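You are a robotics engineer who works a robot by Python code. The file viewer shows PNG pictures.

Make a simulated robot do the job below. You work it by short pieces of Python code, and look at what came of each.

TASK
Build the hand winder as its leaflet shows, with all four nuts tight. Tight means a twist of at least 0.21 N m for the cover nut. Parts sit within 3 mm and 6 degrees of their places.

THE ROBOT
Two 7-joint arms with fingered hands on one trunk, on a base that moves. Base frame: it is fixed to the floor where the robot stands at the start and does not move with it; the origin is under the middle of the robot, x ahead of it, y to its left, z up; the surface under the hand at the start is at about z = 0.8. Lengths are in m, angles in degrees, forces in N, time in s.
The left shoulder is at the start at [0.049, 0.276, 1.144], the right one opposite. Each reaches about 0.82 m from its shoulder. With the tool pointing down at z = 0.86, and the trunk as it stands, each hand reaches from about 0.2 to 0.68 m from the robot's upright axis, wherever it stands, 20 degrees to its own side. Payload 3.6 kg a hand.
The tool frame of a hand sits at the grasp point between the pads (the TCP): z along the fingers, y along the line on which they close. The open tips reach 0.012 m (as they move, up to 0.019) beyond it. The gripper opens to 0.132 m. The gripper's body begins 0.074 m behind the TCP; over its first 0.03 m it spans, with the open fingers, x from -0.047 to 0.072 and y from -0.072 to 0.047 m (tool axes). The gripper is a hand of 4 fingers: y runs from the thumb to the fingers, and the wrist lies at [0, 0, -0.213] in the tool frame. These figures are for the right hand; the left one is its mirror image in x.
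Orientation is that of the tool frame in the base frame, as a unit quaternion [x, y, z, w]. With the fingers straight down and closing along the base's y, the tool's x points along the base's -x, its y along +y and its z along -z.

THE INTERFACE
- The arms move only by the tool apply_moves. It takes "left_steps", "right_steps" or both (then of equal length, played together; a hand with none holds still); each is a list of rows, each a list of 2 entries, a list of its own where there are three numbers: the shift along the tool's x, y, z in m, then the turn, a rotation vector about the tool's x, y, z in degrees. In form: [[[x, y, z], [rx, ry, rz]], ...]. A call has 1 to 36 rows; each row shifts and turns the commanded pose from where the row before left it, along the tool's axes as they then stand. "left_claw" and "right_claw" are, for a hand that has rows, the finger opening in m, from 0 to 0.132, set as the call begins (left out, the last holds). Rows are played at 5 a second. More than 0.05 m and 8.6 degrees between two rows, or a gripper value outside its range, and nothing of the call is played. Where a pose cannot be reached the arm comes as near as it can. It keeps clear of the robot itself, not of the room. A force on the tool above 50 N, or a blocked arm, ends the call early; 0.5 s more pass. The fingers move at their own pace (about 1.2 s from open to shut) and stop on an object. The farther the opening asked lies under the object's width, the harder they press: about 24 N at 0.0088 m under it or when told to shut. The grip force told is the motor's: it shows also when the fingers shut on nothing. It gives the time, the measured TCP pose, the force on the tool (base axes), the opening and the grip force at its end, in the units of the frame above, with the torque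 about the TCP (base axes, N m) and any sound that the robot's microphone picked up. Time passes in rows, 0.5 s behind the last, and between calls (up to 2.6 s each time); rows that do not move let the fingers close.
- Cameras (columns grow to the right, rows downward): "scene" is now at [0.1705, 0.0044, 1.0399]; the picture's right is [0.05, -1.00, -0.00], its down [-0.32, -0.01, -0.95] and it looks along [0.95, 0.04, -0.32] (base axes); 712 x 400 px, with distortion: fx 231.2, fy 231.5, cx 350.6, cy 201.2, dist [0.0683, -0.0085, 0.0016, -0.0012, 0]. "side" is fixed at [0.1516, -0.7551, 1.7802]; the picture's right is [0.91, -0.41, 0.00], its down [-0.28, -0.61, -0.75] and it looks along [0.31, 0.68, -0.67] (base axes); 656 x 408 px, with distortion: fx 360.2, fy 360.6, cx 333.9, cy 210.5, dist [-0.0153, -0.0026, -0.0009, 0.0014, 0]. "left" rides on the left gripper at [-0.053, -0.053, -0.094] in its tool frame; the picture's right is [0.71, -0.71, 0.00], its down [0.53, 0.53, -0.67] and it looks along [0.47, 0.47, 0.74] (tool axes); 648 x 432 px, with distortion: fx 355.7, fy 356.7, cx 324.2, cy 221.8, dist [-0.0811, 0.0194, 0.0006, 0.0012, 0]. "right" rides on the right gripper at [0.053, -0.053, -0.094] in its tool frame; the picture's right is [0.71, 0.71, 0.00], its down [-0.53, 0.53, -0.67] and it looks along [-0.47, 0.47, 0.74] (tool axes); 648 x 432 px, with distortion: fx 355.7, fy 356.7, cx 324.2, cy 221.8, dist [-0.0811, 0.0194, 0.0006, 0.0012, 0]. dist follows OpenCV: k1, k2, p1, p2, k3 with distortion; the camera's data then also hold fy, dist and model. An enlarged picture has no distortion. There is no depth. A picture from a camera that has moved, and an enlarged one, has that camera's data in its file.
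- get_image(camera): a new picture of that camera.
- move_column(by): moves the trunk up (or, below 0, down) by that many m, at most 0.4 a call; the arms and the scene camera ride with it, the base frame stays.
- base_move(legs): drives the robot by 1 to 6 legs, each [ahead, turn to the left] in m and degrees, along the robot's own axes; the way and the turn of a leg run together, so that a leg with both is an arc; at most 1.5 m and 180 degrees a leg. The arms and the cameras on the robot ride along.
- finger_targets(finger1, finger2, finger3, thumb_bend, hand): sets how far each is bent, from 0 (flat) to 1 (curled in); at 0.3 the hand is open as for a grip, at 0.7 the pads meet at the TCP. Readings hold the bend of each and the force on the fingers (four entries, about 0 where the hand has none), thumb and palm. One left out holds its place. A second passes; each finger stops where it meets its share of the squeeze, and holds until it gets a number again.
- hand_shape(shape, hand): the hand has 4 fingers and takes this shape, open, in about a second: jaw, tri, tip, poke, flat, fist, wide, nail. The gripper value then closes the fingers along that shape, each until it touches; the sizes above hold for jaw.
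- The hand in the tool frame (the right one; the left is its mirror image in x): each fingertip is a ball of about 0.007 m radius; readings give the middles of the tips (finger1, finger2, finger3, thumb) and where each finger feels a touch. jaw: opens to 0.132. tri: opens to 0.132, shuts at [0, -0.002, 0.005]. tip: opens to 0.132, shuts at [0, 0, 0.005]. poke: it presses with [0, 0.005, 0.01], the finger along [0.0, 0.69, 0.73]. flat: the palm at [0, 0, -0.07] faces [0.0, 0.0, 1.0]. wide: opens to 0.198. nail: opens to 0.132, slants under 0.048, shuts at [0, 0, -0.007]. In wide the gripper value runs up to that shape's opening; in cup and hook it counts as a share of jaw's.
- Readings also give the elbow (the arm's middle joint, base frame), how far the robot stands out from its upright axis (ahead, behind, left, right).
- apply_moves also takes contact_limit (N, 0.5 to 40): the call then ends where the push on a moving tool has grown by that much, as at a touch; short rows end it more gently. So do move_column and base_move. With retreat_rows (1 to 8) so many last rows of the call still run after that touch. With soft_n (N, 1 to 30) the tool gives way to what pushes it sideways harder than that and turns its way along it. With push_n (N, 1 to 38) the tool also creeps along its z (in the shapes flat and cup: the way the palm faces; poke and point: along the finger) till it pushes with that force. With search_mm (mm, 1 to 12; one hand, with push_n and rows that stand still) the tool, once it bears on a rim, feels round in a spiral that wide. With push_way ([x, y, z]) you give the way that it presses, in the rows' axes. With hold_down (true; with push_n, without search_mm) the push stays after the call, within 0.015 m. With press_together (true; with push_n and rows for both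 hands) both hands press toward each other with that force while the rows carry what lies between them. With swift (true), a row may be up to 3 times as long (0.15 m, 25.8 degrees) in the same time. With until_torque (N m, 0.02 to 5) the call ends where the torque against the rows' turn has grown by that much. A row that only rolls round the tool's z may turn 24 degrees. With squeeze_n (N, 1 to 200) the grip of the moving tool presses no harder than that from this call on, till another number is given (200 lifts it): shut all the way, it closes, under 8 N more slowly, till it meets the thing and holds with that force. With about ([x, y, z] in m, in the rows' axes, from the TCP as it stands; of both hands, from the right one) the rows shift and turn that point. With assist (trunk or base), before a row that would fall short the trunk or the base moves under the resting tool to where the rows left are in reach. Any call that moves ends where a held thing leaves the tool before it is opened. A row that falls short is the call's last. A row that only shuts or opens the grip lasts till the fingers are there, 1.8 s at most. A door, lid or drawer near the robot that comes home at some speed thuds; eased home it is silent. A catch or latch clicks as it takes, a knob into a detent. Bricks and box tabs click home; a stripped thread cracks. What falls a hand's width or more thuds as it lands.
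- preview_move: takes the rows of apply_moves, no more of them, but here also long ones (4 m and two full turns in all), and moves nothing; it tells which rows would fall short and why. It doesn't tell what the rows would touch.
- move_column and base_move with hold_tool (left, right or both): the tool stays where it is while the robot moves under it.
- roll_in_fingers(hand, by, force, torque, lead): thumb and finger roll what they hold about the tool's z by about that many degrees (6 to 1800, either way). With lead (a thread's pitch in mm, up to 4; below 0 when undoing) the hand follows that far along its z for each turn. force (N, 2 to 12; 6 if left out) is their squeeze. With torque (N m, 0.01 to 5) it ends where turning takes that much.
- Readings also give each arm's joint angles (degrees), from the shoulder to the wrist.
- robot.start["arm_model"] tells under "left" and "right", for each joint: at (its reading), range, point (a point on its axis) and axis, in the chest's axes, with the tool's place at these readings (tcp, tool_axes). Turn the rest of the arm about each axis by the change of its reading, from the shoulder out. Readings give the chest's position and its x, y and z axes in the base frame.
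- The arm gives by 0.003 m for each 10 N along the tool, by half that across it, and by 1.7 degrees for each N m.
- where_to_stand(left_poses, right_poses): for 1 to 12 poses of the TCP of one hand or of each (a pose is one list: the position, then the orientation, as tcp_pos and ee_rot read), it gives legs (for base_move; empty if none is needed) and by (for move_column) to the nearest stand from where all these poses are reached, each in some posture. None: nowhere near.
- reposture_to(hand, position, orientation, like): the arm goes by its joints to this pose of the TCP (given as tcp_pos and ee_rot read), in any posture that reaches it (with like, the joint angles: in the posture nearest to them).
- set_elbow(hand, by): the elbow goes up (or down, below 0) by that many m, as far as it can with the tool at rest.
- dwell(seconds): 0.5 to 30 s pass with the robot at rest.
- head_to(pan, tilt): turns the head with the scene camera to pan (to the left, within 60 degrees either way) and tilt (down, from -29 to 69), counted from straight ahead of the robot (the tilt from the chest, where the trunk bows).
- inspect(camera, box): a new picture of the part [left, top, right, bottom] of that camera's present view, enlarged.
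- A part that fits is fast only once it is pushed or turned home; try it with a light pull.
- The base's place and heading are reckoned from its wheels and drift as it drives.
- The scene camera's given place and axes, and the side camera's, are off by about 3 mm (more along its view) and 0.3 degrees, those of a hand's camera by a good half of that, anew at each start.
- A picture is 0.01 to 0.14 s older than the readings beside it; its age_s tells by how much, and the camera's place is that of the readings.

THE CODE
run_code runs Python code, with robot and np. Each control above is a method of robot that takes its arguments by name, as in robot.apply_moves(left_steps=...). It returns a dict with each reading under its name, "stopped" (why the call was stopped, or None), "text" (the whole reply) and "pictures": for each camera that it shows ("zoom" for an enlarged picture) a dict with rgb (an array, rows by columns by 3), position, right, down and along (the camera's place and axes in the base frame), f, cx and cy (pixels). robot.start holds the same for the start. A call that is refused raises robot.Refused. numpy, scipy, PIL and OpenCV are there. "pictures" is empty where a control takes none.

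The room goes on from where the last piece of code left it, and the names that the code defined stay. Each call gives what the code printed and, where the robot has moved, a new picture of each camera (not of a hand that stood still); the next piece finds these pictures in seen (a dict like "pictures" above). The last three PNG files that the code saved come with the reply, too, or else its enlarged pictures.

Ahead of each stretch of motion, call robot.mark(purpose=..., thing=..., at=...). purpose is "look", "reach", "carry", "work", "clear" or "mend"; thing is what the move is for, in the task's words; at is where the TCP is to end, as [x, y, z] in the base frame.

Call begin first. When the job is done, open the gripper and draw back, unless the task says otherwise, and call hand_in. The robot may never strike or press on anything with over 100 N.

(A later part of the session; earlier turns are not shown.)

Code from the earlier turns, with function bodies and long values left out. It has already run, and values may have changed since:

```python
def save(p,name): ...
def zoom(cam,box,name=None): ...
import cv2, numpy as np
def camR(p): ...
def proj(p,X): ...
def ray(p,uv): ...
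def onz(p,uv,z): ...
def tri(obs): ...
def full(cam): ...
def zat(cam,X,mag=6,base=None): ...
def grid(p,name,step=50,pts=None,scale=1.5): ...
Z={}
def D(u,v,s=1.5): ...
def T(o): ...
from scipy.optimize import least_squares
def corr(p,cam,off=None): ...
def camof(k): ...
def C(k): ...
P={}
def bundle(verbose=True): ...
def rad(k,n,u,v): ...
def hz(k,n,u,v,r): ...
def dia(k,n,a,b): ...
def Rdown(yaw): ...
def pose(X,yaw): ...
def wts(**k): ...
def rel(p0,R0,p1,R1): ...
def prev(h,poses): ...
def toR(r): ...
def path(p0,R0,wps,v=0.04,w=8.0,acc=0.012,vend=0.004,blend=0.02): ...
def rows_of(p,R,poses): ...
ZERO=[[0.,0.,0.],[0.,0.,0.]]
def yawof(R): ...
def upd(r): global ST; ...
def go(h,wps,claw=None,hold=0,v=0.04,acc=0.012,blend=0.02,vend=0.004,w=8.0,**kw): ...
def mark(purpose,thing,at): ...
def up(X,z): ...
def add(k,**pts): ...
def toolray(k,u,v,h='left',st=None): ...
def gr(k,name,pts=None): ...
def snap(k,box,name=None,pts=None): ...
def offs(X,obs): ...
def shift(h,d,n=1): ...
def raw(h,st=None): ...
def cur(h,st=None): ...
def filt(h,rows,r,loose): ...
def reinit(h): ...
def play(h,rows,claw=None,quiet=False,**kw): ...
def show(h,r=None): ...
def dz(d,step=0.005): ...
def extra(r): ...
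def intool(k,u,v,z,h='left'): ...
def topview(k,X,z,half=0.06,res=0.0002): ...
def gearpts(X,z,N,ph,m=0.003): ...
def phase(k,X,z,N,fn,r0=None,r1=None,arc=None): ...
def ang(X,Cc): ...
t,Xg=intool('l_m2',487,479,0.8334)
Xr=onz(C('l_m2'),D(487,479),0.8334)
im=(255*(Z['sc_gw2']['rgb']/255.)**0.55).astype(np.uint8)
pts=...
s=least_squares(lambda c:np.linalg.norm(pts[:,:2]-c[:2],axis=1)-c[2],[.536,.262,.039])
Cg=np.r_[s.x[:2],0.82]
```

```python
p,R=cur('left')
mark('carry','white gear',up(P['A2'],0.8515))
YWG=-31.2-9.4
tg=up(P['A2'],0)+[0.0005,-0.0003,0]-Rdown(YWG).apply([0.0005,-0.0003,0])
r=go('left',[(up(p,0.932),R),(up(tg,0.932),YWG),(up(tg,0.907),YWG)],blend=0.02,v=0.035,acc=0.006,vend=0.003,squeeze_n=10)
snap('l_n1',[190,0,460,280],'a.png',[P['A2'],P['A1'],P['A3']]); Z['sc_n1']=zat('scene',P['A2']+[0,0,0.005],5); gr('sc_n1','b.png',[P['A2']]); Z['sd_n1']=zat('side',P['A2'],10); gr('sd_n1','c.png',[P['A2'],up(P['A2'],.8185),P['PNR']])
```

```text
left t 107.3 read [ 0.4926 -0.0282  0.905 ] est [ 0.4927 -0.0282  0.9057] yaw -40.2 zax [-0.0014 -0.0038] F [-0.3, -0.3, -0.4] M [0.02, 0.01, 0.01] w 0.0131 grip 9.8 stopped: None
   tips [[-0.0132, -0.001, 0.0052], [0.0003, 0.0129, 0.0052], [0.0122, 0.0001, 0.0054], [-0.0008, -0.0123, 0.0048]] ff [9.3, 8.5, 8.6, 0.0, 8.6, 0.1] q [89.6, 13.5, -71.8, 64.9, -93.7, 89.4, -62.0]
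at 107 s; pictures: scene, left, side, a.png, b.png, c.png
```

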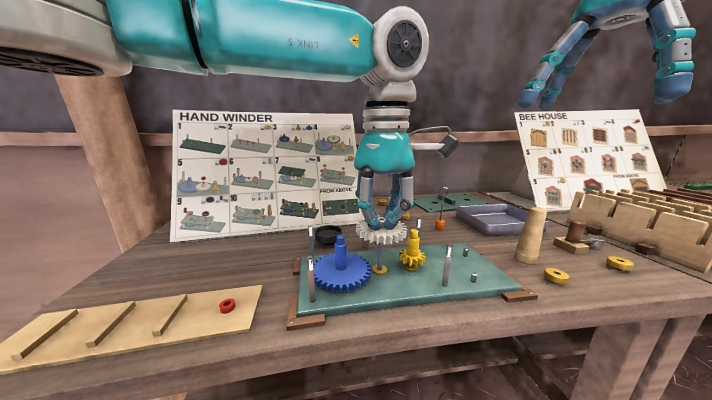

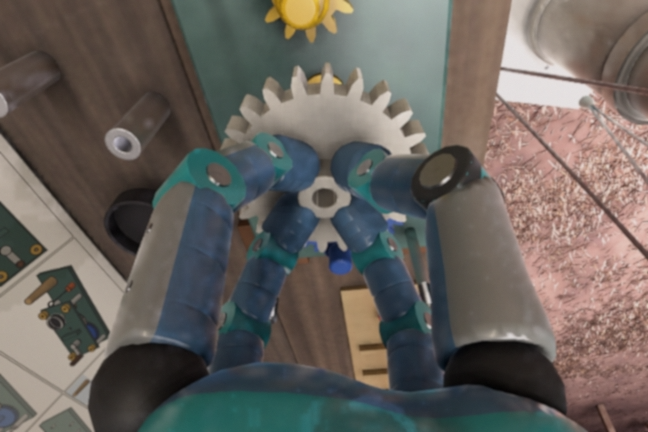

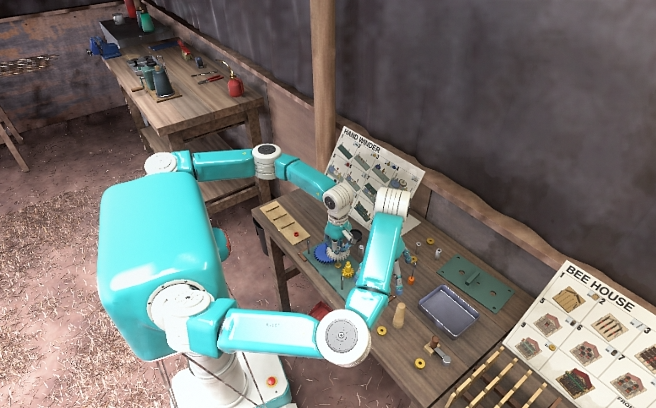

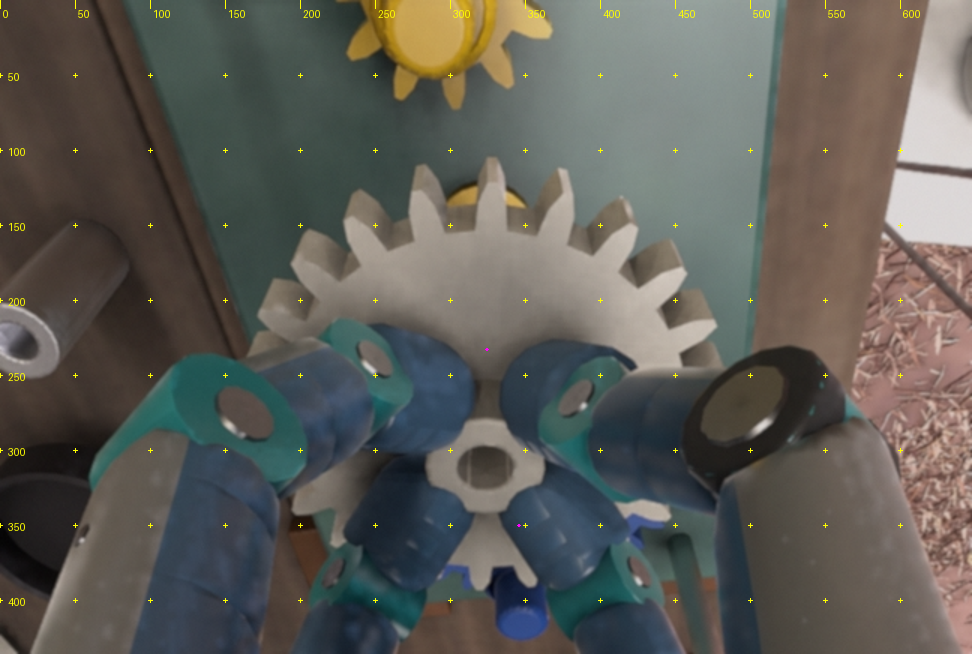

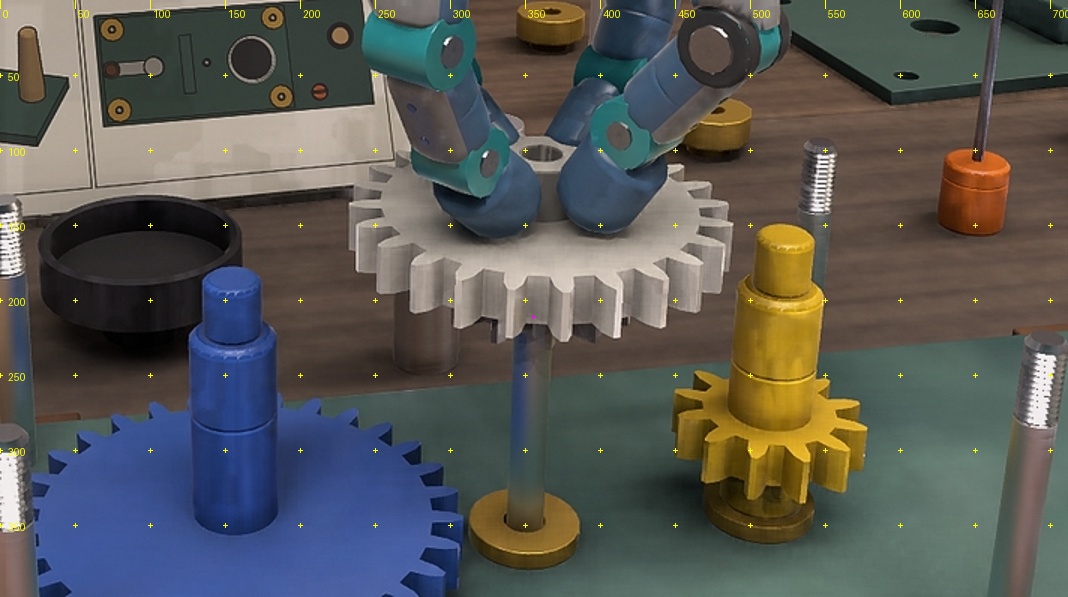

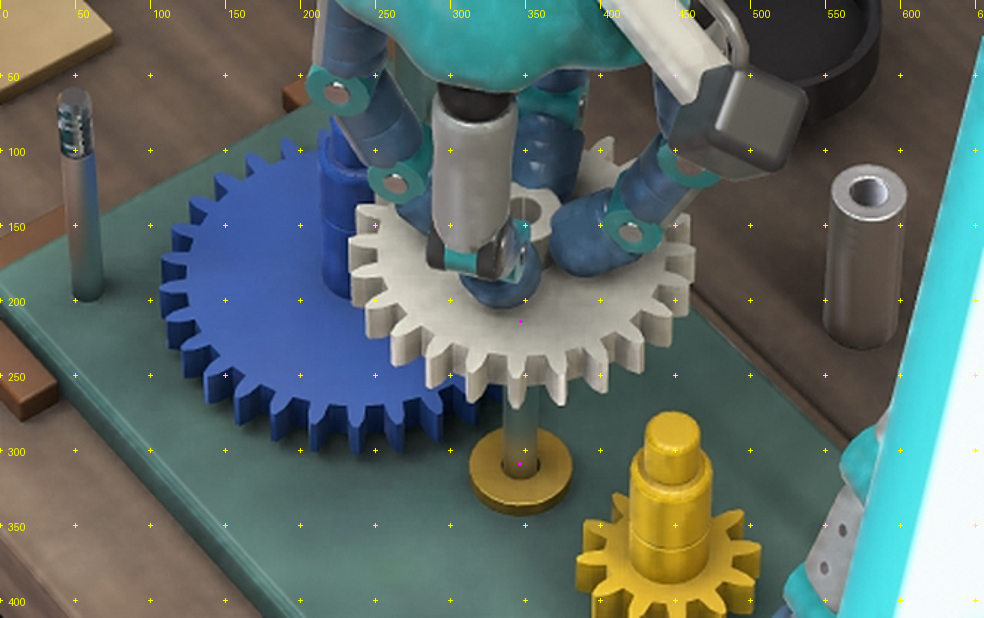

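```python
dl=offs(P['A2'],[('sd_n1',(522,255),(521,420)),('sc_n1',(541.5,214),(532.3,350)),('l_n1',(487,420),(486.5,200))])
p,R=cur('left'); zt=raw('left')[0][2]-0.0122
Xr=onz(C('l_n1'),D(486,467),zt+0.0106)
print([ang(onz(C('l_n1'),D(u,v),zt),Xr) for u,v in [(492,183),(416,192),(568,196),(350,219),(633,226)]])
print([ang(onz(C('l_n1'),D(u,v),0.8393),onz(C('l_n1'),proj(C('l_n1'),P['A3']-[0,0,.0085])*1.5,0.8393)) for u,v in [(456,108),(400,99),(510,87),(551,35)]])
r=play('left',shift('left',dl)+dz(0.003,0.003)+dz(0.008,0.002)+dz(0.029,0.005),contact_limit=4)
snap('l_n2',[190,0,460,280],'a.png'); Z['sc_n2']=zat('scene',P['A2']-[0,0,0.025],5); gr('sc_n2','b.png'); Z['r_n2']=zat('right',up((P['A2']+P['A3'])/2,0.84)); gr('r_n2','c.png')
```

```text
sd_n1 n [-0.9052  0.425 ] mm 0.04
    sc_n1 n [0.0974 0.9952] mm 0.61
    l_n1 n [-0.9962 -0.0869] mm 0.05
    shift mm [0.0166 0.5325]
[(np.float64(351.2), np.float64(38.6)), (np.float64(6.2), np.float64(38.5)), (np.float64(336.0), np.float64(38.4)), (np.float64(20.7), np.float64(38.5)), (np.float64(321.3), np.float64(38.4))]
[(np.float64(113.6), np.float64(41.1)), (np.float64(105.9), np.float64(49.5)), (np.float64(117.5), np.float64(31.0)), (np.float64(110.0), np.float64(20.7))]
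left t 110.2 read [ 0.4925 -0.0279  0.8655] est [ 0.4926 -0.0278  0.8656] yaw -40.5 zax [-0.004  -0.0049] F [-1.6, -1.0, 0.3] M [-0.01, 0.02, 0.01] w 0.0122 grip 9.9 stopped: None
   tips [[-0.0132, -0.001, 0.0052], [0.0003, 0.0129, 0.0052], [0.0122, 0.0001, 0.0054], [-0.0008, -0.0123, 0.0048]] ff [9.5, 8.4, 9.3, 0.1, 10.9, 0.0] q [86.4, 12.0, -74.2, 63.2, -95.8, 85.9, -62.9]
at 110 s; pictures: scene, left, side, a.png, b.png, c.png
```

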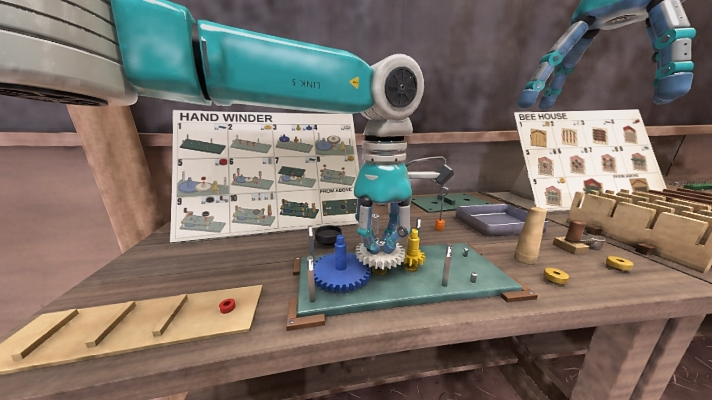

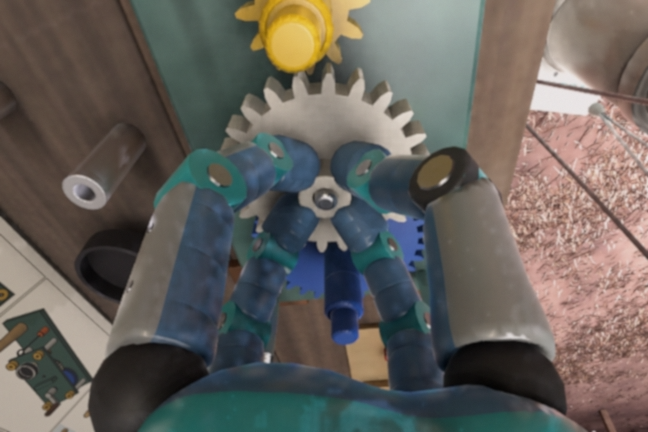

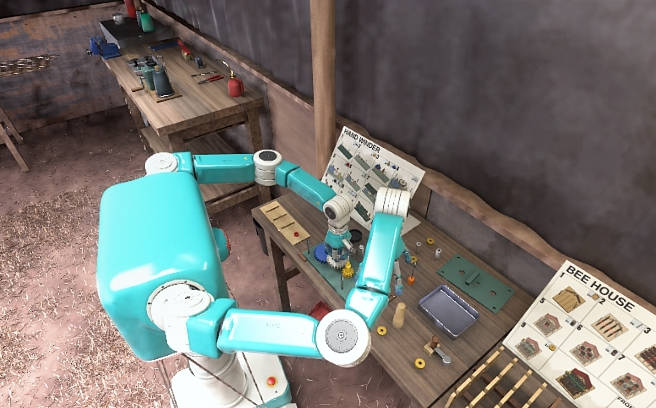

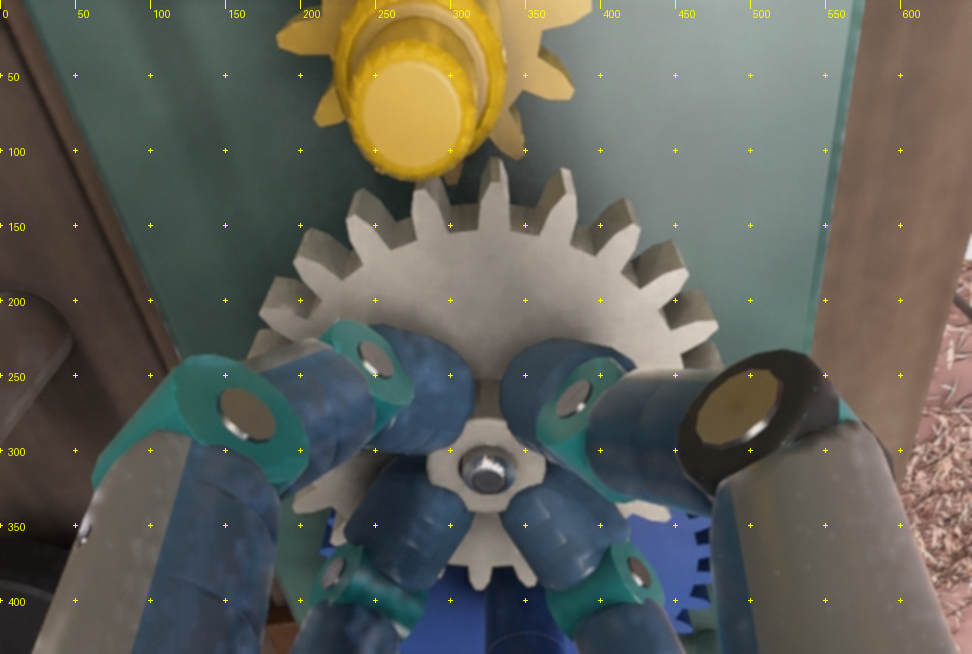

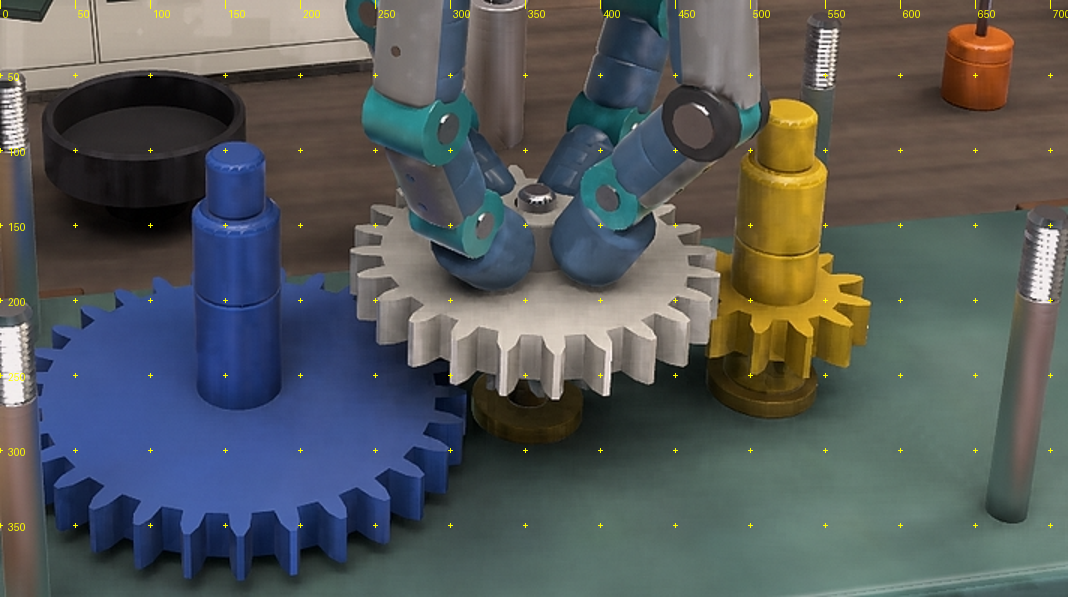

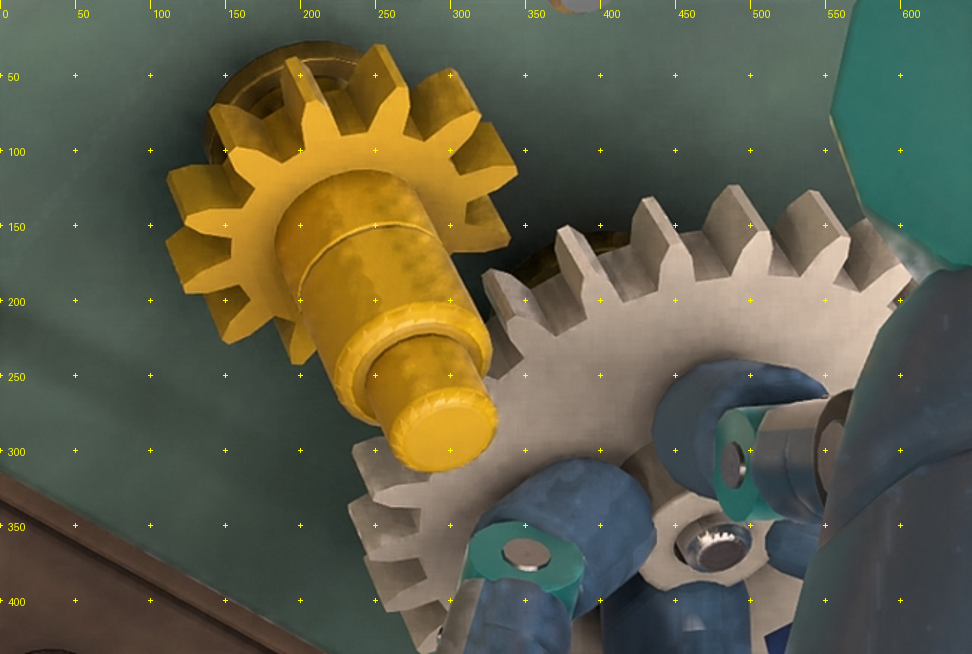

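```python
r=play('left',[[[0,0,0.001],[0,0,-1.4]]]+dz(0.0145,0.0018),contact_limit=3)
snap('l_n3',[190,0,460,280],'a.png'); Z['sc_n3']=zat('scene',P['A2']-[0,0,0.03],5); gr('sc_n3','b.png')
```

```text
>> stopped in row 10 (left hand): the force on the tool changed by as much as was asked; the commanded pose now lies on the row's line, as far along as the tool got
left t 112.9 read [ 0.4922 -0.0281  0.8526] est [ 0.4925 -0.0279  0.8526] yaw -39.2 zax [ 0.0019 -0.0007] F [-1.3, -3.1, -1.1] M [-0.01, 0.01, 0.05] w 0.0123 grip 9.8 stopped: stopped in row 10 (left hand): the force on the tool changed by as much as was asked; the commanded pose now lies on the row's line, as far along as the tool got
   tips [[-0.0132, -0.001, 0.0052], [0.0003, 0.0129, 0.0052], [0.0122, 0.0001, 0.0054], [-0.0008, -0.0123, 0.0048]] ff [9.9, 8.2, 8.6, 0.0, 10.8, 0.0] q [85.4, 11.5, -75.1, 62.8, -96.6, 84.7, -61.7]
at 113 s; pictures: scene, left, side, a.png, b.png
```

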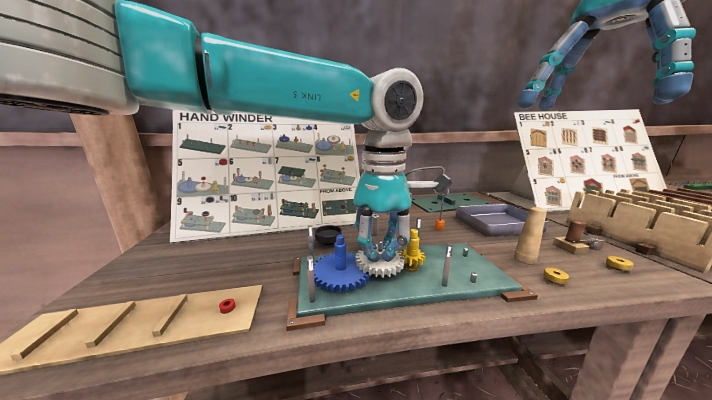

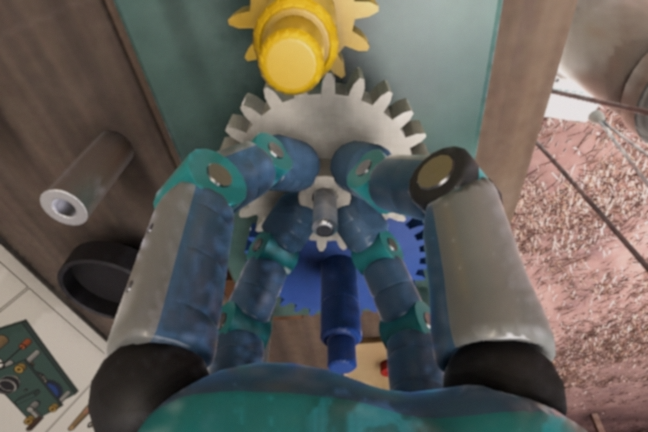

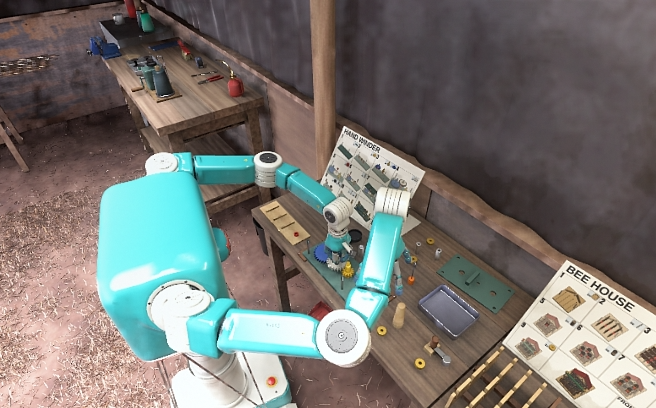

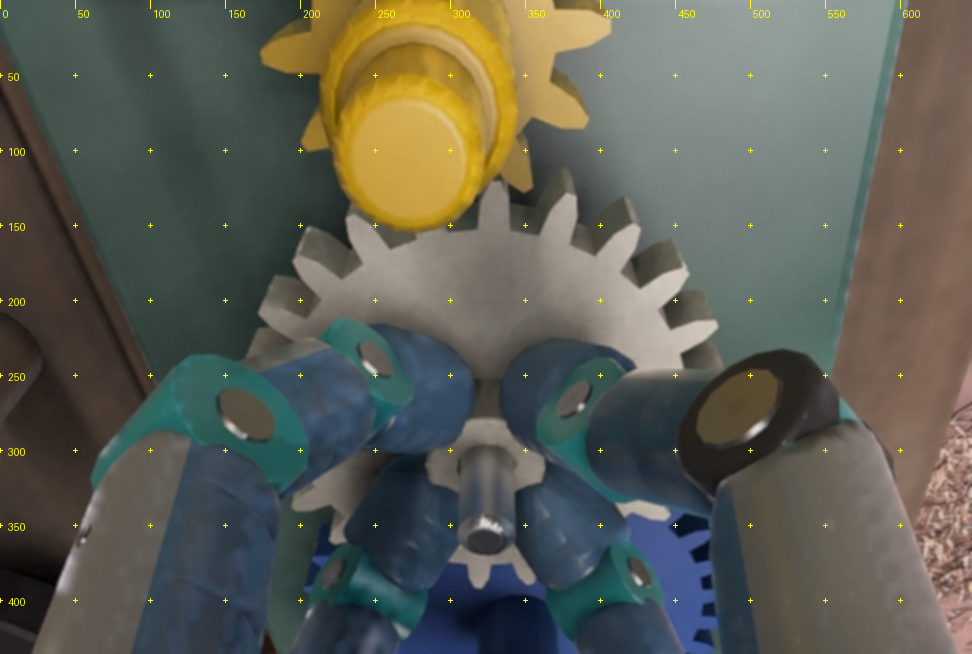

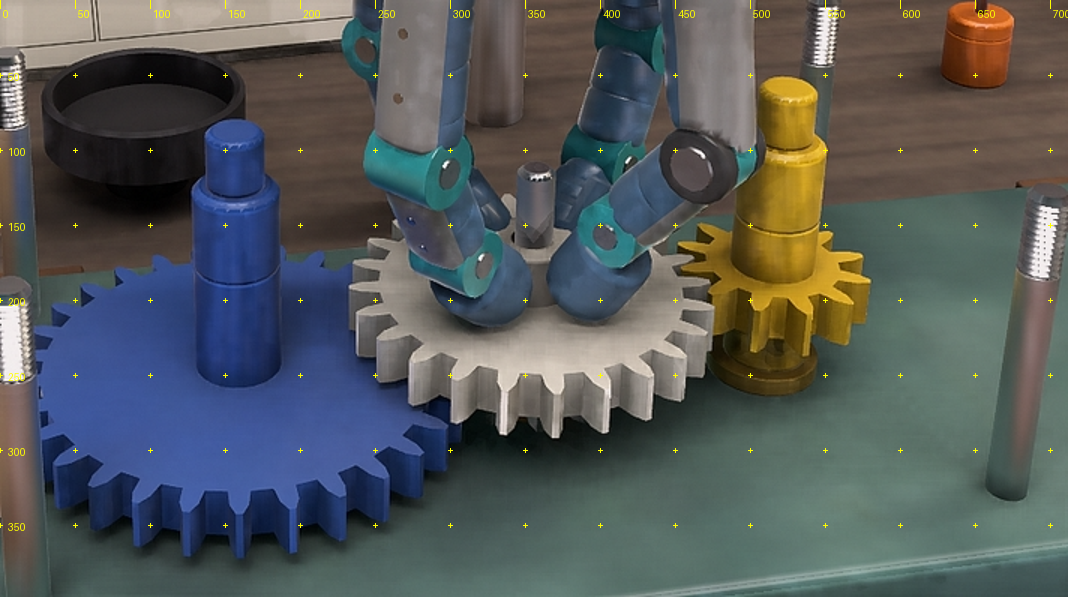

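```python
p,R=cur('left')
mark('clear','white gear',up(p,0.91))
r=play('left',[ZERO]*2,claw=0.030,quiet=True)
RD=P['RED']+[0.0002,0.0005,0]
mark('reach','red collar',up(RD,0.8185))
r=go('left',[(up(p,0.912),R),(up(RD,0.912),-36),(up(RD,0.823),-36)],blend=0.025,v=0.045,acc=0.01,vend=0.003)
snap('l_o1',[220,100,430,280],'a.png',[P['RED']]); Z['sc_o1']=zat('scene',up(P['RED'],0.82),6); gr('sc_o1','b.png',[P['RED']])
Z['sc_o2']=zat('scene',up(P['A2'],.84),5); gr('sc_o2','c.png',[up(P['A2'],0.8334+0.0165)])
```

```text
left t 117.8 read [0.4148 0.1814 0.8245] est [0.4149 0.1807 0.8239] yaw -36.3 zax [-0.0038  0.0012] F [-0.5, -0.1, -0.1] M [0.03, -0.01, -0.01] w 0.0303 grip 0.0 stopped: None
   tips [[-0.0213, -0.0001, 0.005], [-0.0001, 0.0209, 0.0054], [0.0208, 0.0004, 0.0053], [0.0, -0.0213, 0.0048]] ff [0.0, 0.0, 0.0, 0.1, 0.0, 0.1] q [69.5, 50.3, -74.8, 109.8, -102.1, 82.0, -52.7]
at 118 s; pictures: scene, left, side, a.png, b.png, c.png
```

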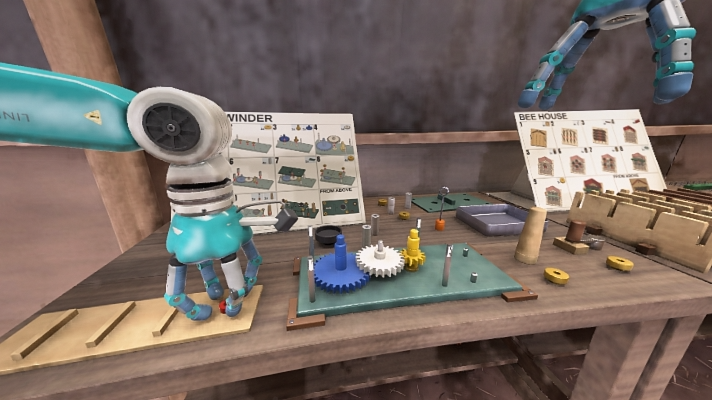

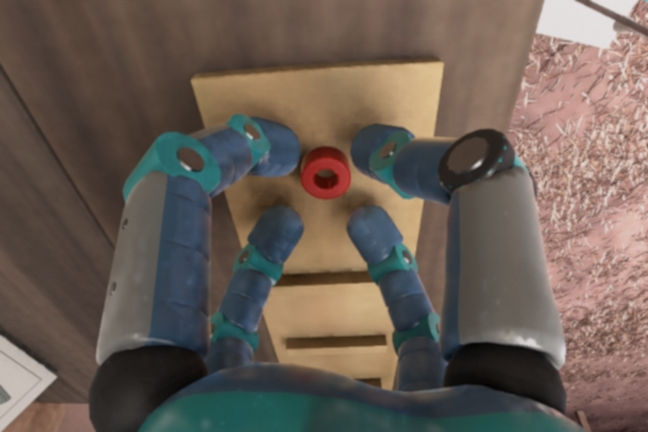

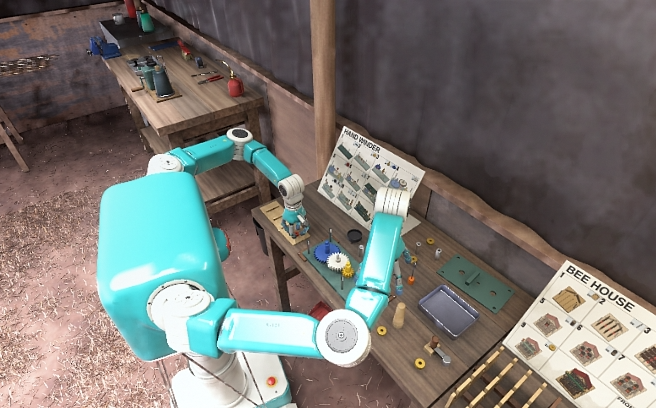

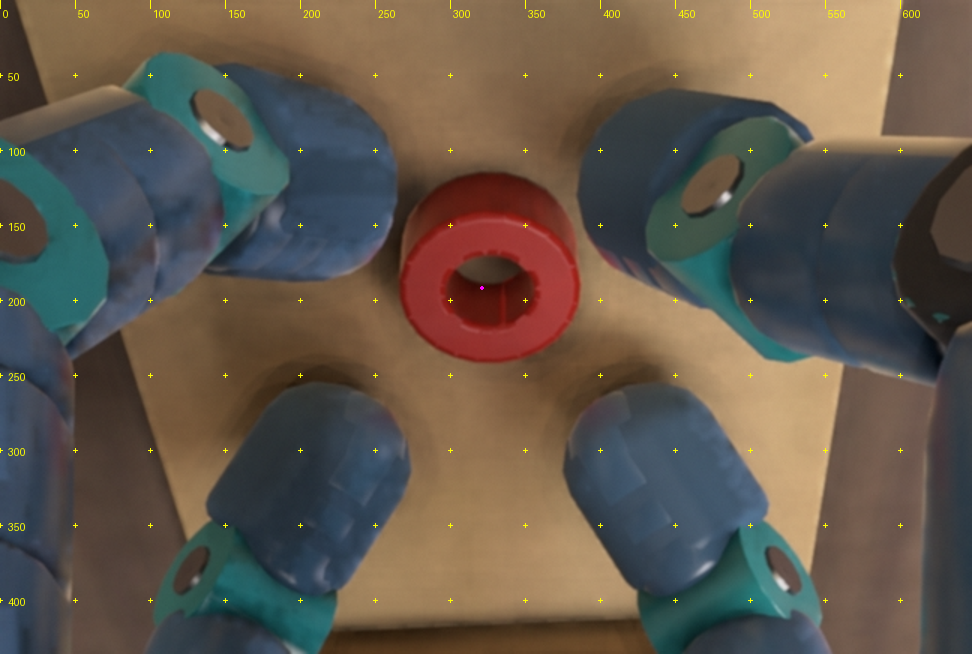

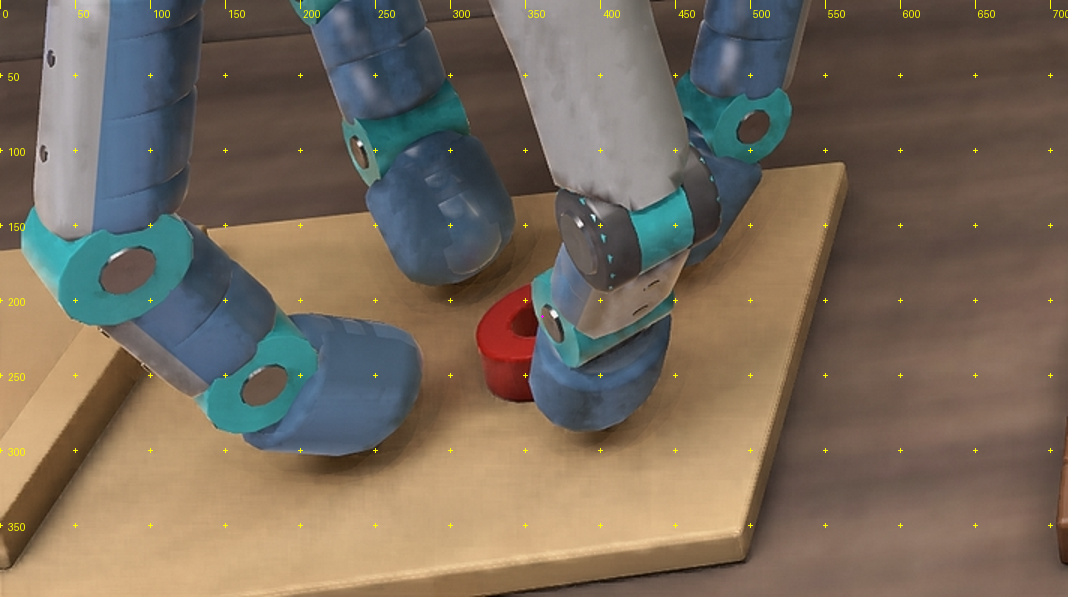

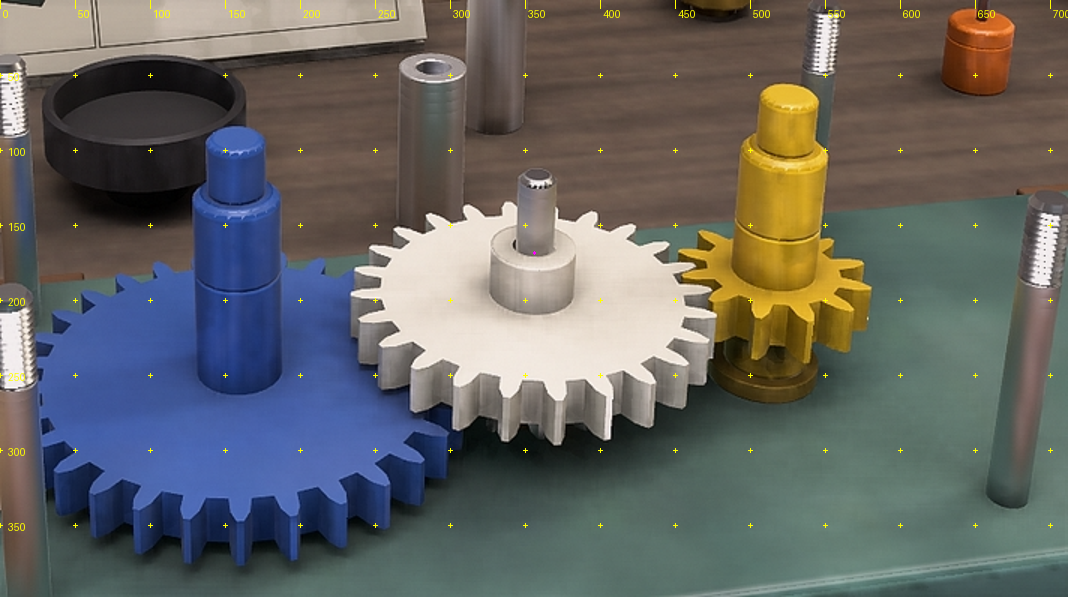

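```python
print('rise: blue',rad('sc_o2','A1',236,140)[1]-P['GB'][2],'yellow',rad('sc_o2','A3',789,96)[1]-P['GY'][2],'white',rad('sc_o2','A2',533,245)[1]-P['GW'][2], 'pin',rad('sc_o2','A2',537,176)[1]-P['A2'][2])
t,X=intool('l_o1',490,290,0.8142); print(t,X)
r=play('left',[[[t[0]-0.0005,t[1],0.002],[0,0,0]]]+dz(0.0045,0.0015),claw=0.023,contact_limit=1.5)
r=play('left',[ZERO]*4,claw=0.0,squeeze_n=7)
snap('l_o2',[240,110,410,260],'a.png'); Z['sc_o3']=zat('scene',up(P['RED'],0.82),6); gr('sc_o3','b.png')
```

```text
rise: blue 0.01845210732167646 yellow 0.01867049957943767 white 0.018307244340298623 pin 4.934570595993559e-05
[-0.0009 -0.0025  0.0097] [0.4141 0.1781 0.8142]
   >> stopped in row 4 (left hand): the force on the tool changed by as much as was asked; the commanded pose now lies on the row's line, as far along as the tool got
left t 119.4 read [0.4154 0.1782 0.8193] est [0.4149 0.1782 0.8193] yaw -36.2 zax [-0.0019  0.0006] F [-0.1, -0.1, 2.7] M [0.0, -0.01, -0.03] w 0.0224 grip 0.0 stopped: stopped in row 4 (left hand): the force on the tool changed by as much as was asked; the commanded pose now lies on the row's line, as far along as the tool got
   tips [[-0.0173, -0.0004, 0.0045], [0.0002, 0.0182, 0.0046], [0.0182, 0.0012, 0.0047], [-0.0004, -0.0181, 0.006]] ff [0.8, 0.4, 0.9, 0.0, 1.0, 0.0] q [69.2, 49.5, -75.1, 109.4, -102.7, 81.7, -52.3]
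left t 120.7 read [0.4155 0.1783 0.8191] est [0.4151 0.1782 0.8192] yaw -36.2 zax [-0.0019  0.0006] F [0.9, 0.4, 1.8] M [0.01, -0.01, -0.03] w 0.0122 grip 7.6 stopped: None
   tips [[-0.0129, -0.0005, 0.0056], [0.0003, 0.0136, 0.005], [0.0125, 0.0001, 0.0053], [-0.0007, -0.0125, 0.004]] ff [7.7, 6.5, 7.5, 0.0, 6.6, 0.0] q [69.2, 49.5, -75.1, 109.4, -102.7, 81.7, -52.3]
at 121 s; pictures: scene, left, side, a.png, b.png
```

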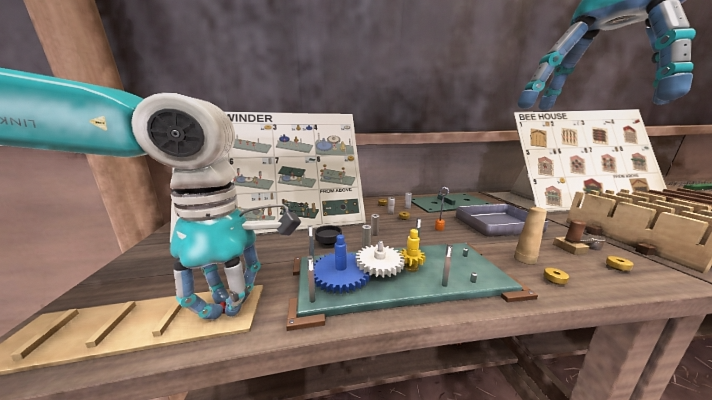

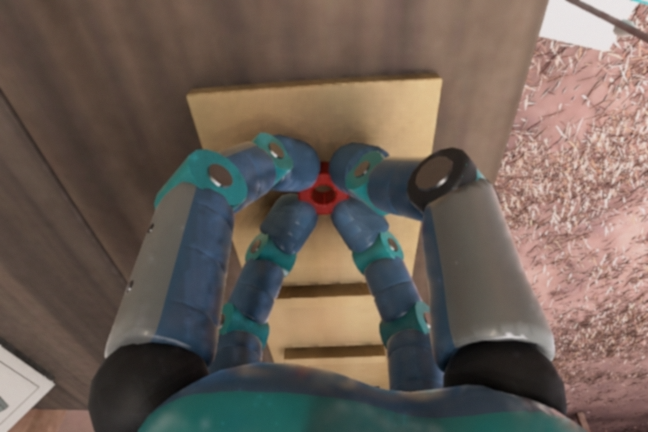

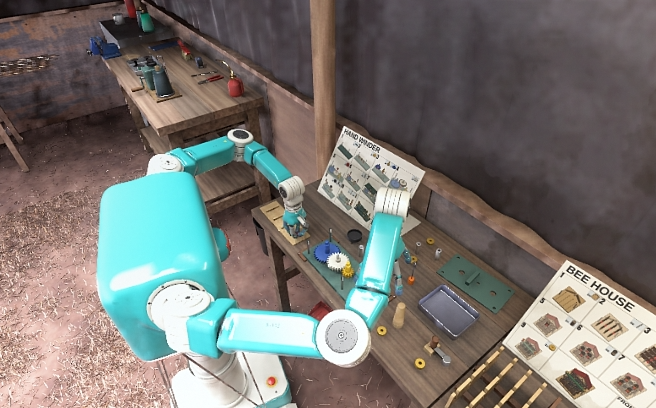

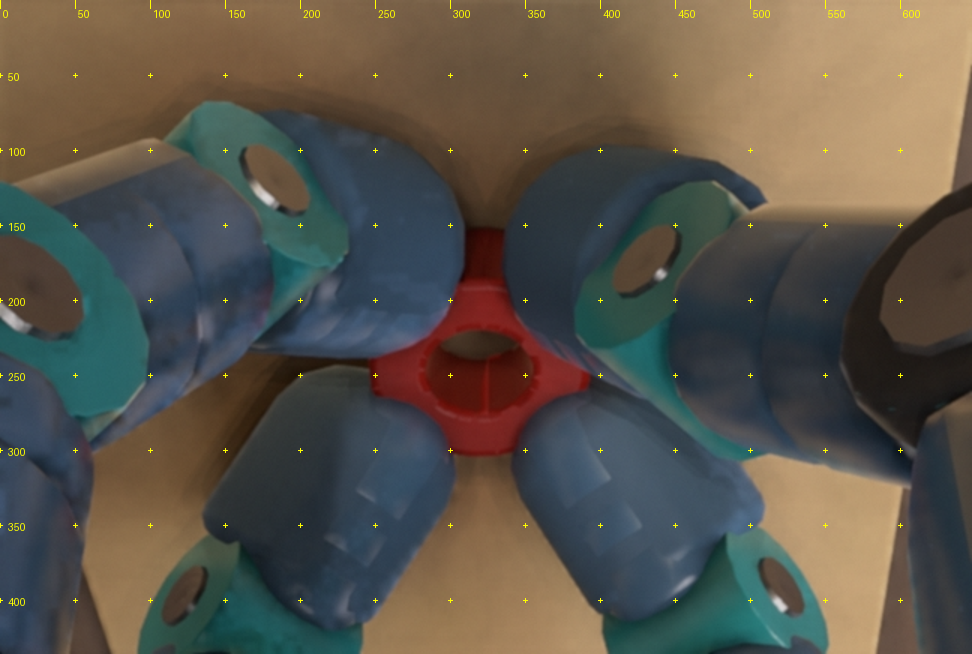

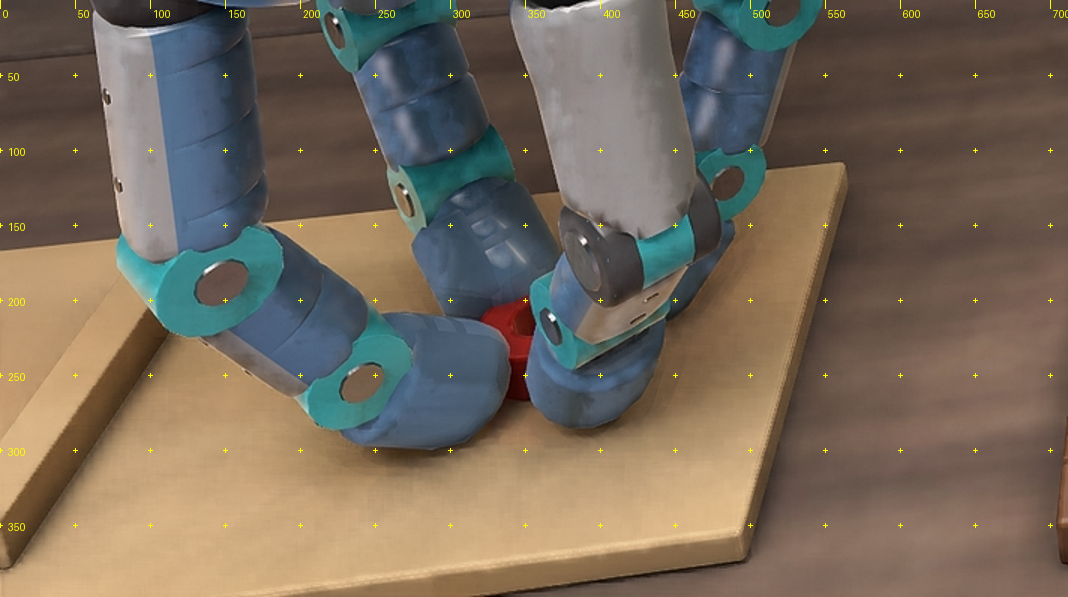

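```python
p,R=cur('left')
mark('carry','red collar',up(P['A2'],0.865))
tg=up(P['A2'],0)+[0.0003,0,0]
r=go('left',[(up(p,0.912),R),(up(tg,0.912),-36),(up(tg,0.886),-36)],blend=0.02,v=0.035,acc=0.006,vend=0.003)
snap('l_p1',[240,70,410,260],'a.png',[P['A2']]); Z['sc_p1']=zat('scene',P['A2'],6); gr('sc_p1','b.png',[P['A2']]); Z['sd_p1']=zat('side',P['A2'],10); gr('sd_p1','c.png',[P['A2']])
```

```text
left t 124.4 read [ 0.4919 -0.029   0.8833] est [ 0.4919 -0.0285  0.8844] yaw -35.6 zax [0.0025 0.0013] F [0.8, 0.2, -0.2] M [0.03, 0.01, -0.03] w 0.0112 grip 6.8 stopped: None
   tips [[-0.0129, -0.0005, 0.0056], [0.0001, 0.0129, 0.0044], [0.0125, 0.0001, 0.0053], [-0.0007, -0.0125, 0.004]] ff [6.2, 7.2, 6.1, 0.1, 6.1, 0.1] q [88.1, 12.5, -73.4, 64.0, -94.9, 87.4, -57.7]
at 124 s; pictures: scene, left, side, a.png, b.png, c.png
```

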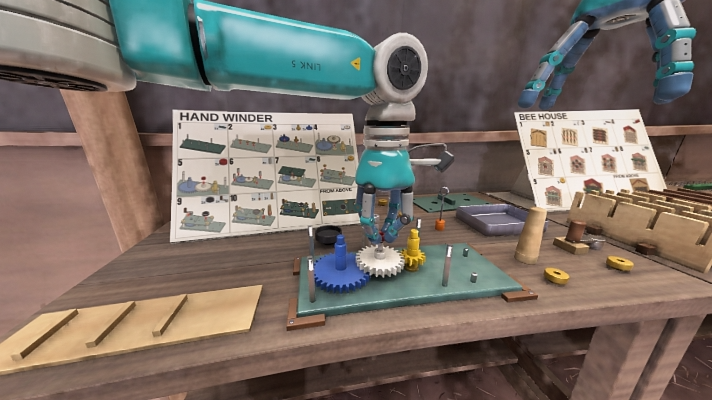

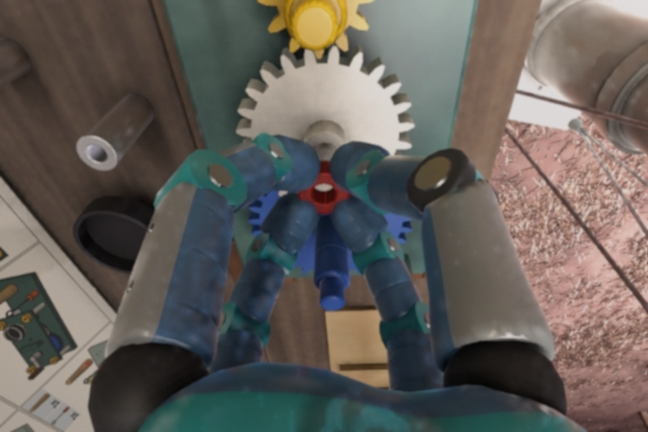

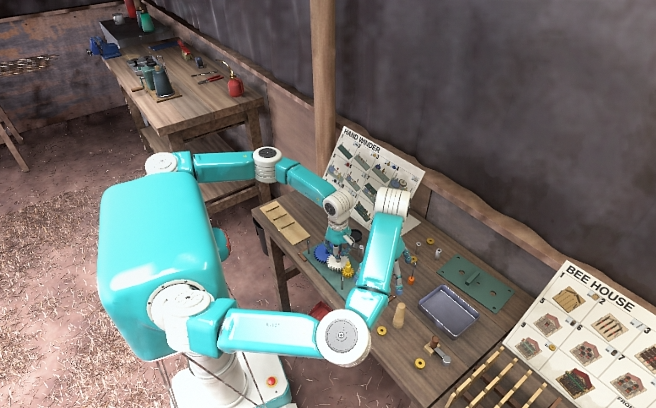

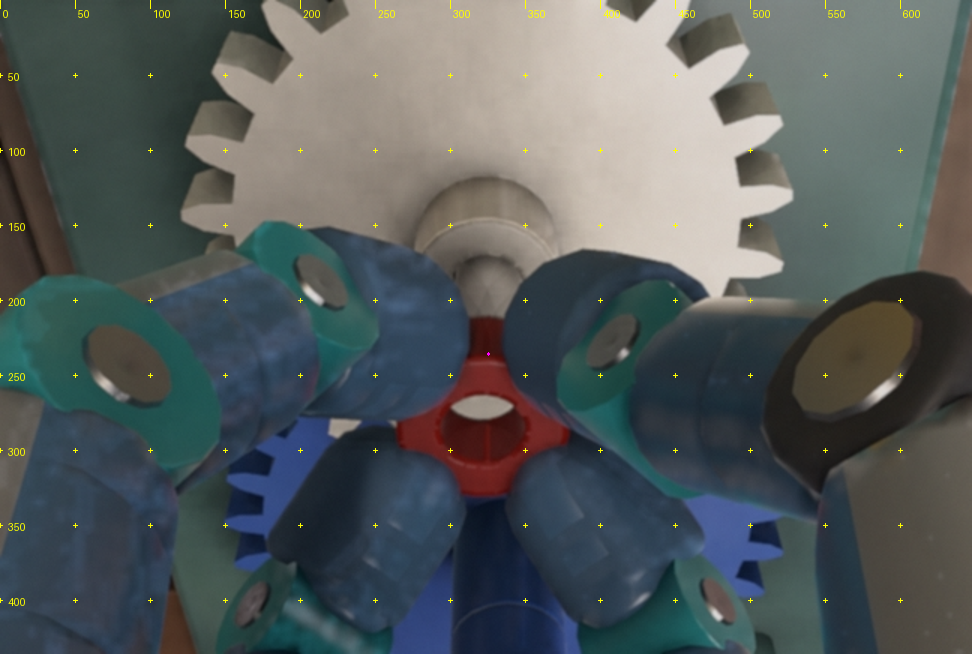

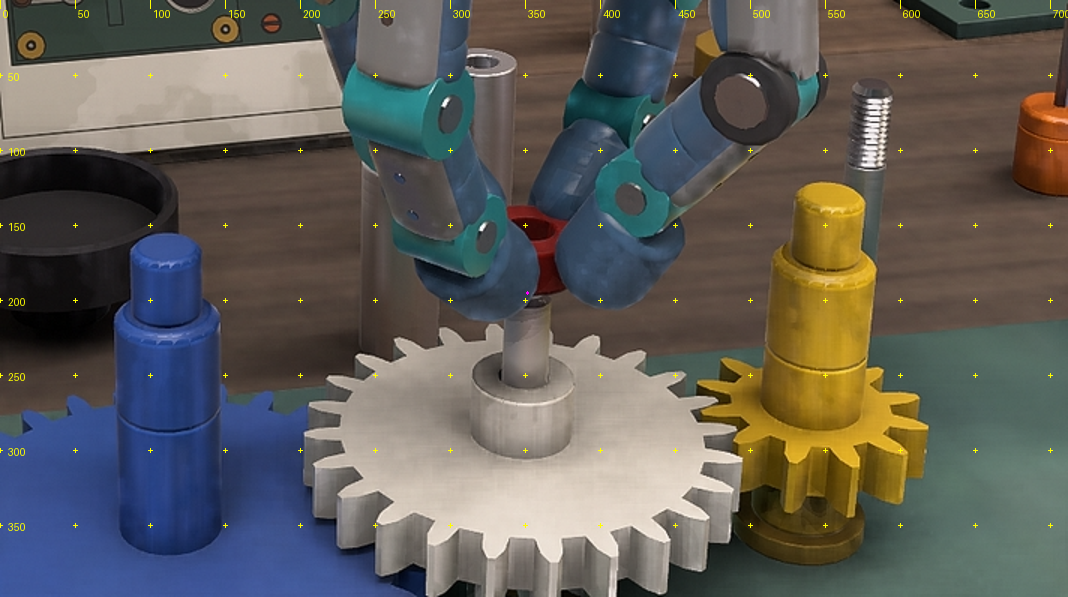

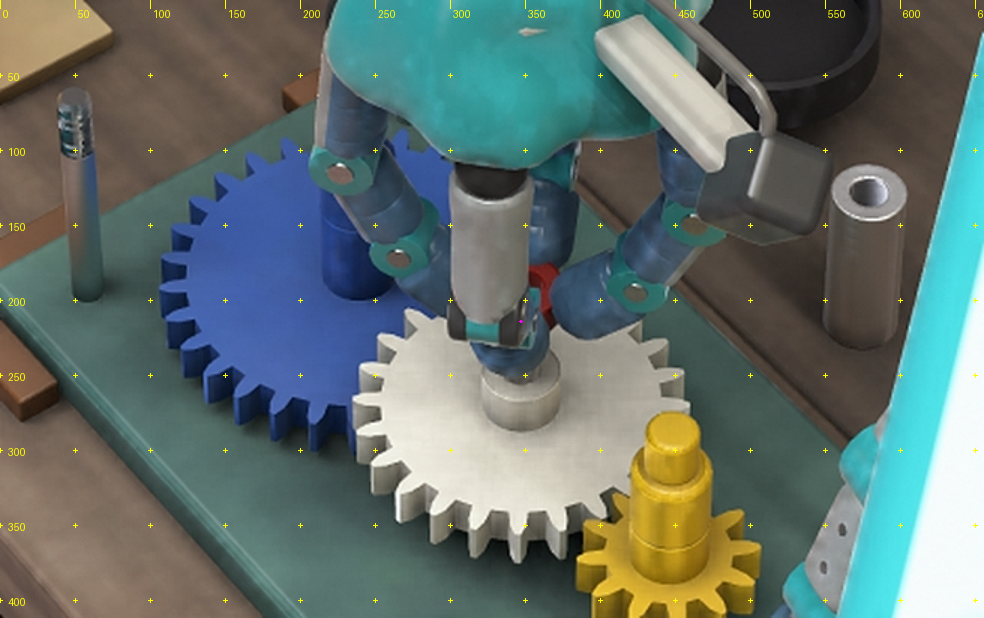

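```python
dl=offs(P['A2'],[('l_p1',(483,430),(486,280)),('sc_p1',(531.5,229),(527,330))])
r=play('left',shift('left',dl)+dz(0.022,0.002),contact_limit=5)
snap('l_p2',[240,70,410,260],'a.png'); Z['sc_p2']=zat('scene',P['A2'],6); gr('sc_p2','b.png')
```

```text
l_p1 n [-0.988  -0.1547] mm 0.20
    sc_p1 n [0.0958 0.9954] mm -0.02
    shift mm [-0.2026  0.0007]
left t 127.2 read [ 0.4932 -0.0293  0.8644] est [ 0.4923 -0.0288  0.8632] yaw -35.6 zax [0.0025 0.0013] F [1.5, -0.5, 3.0] M [-0.02, -0.01, 0.0] w 0.0113 grip 7.0 stopped: None
   tips [[-0.0129, -0.0005, 0.0056], [0.0002, 0.0138, 0.0048], [0.0125, 0.0001, 0.0053], [-0.0007, -0.0125, 0.004]] ff [6.9, 6.9, 6.3, 0.1, 6.5, 0.1] q [86.4, 11.8, -74.6, 63.5, -96.0, 85.5, -57.8]
at 127 s; pictures: scene, left, side, a.png, b.png
```

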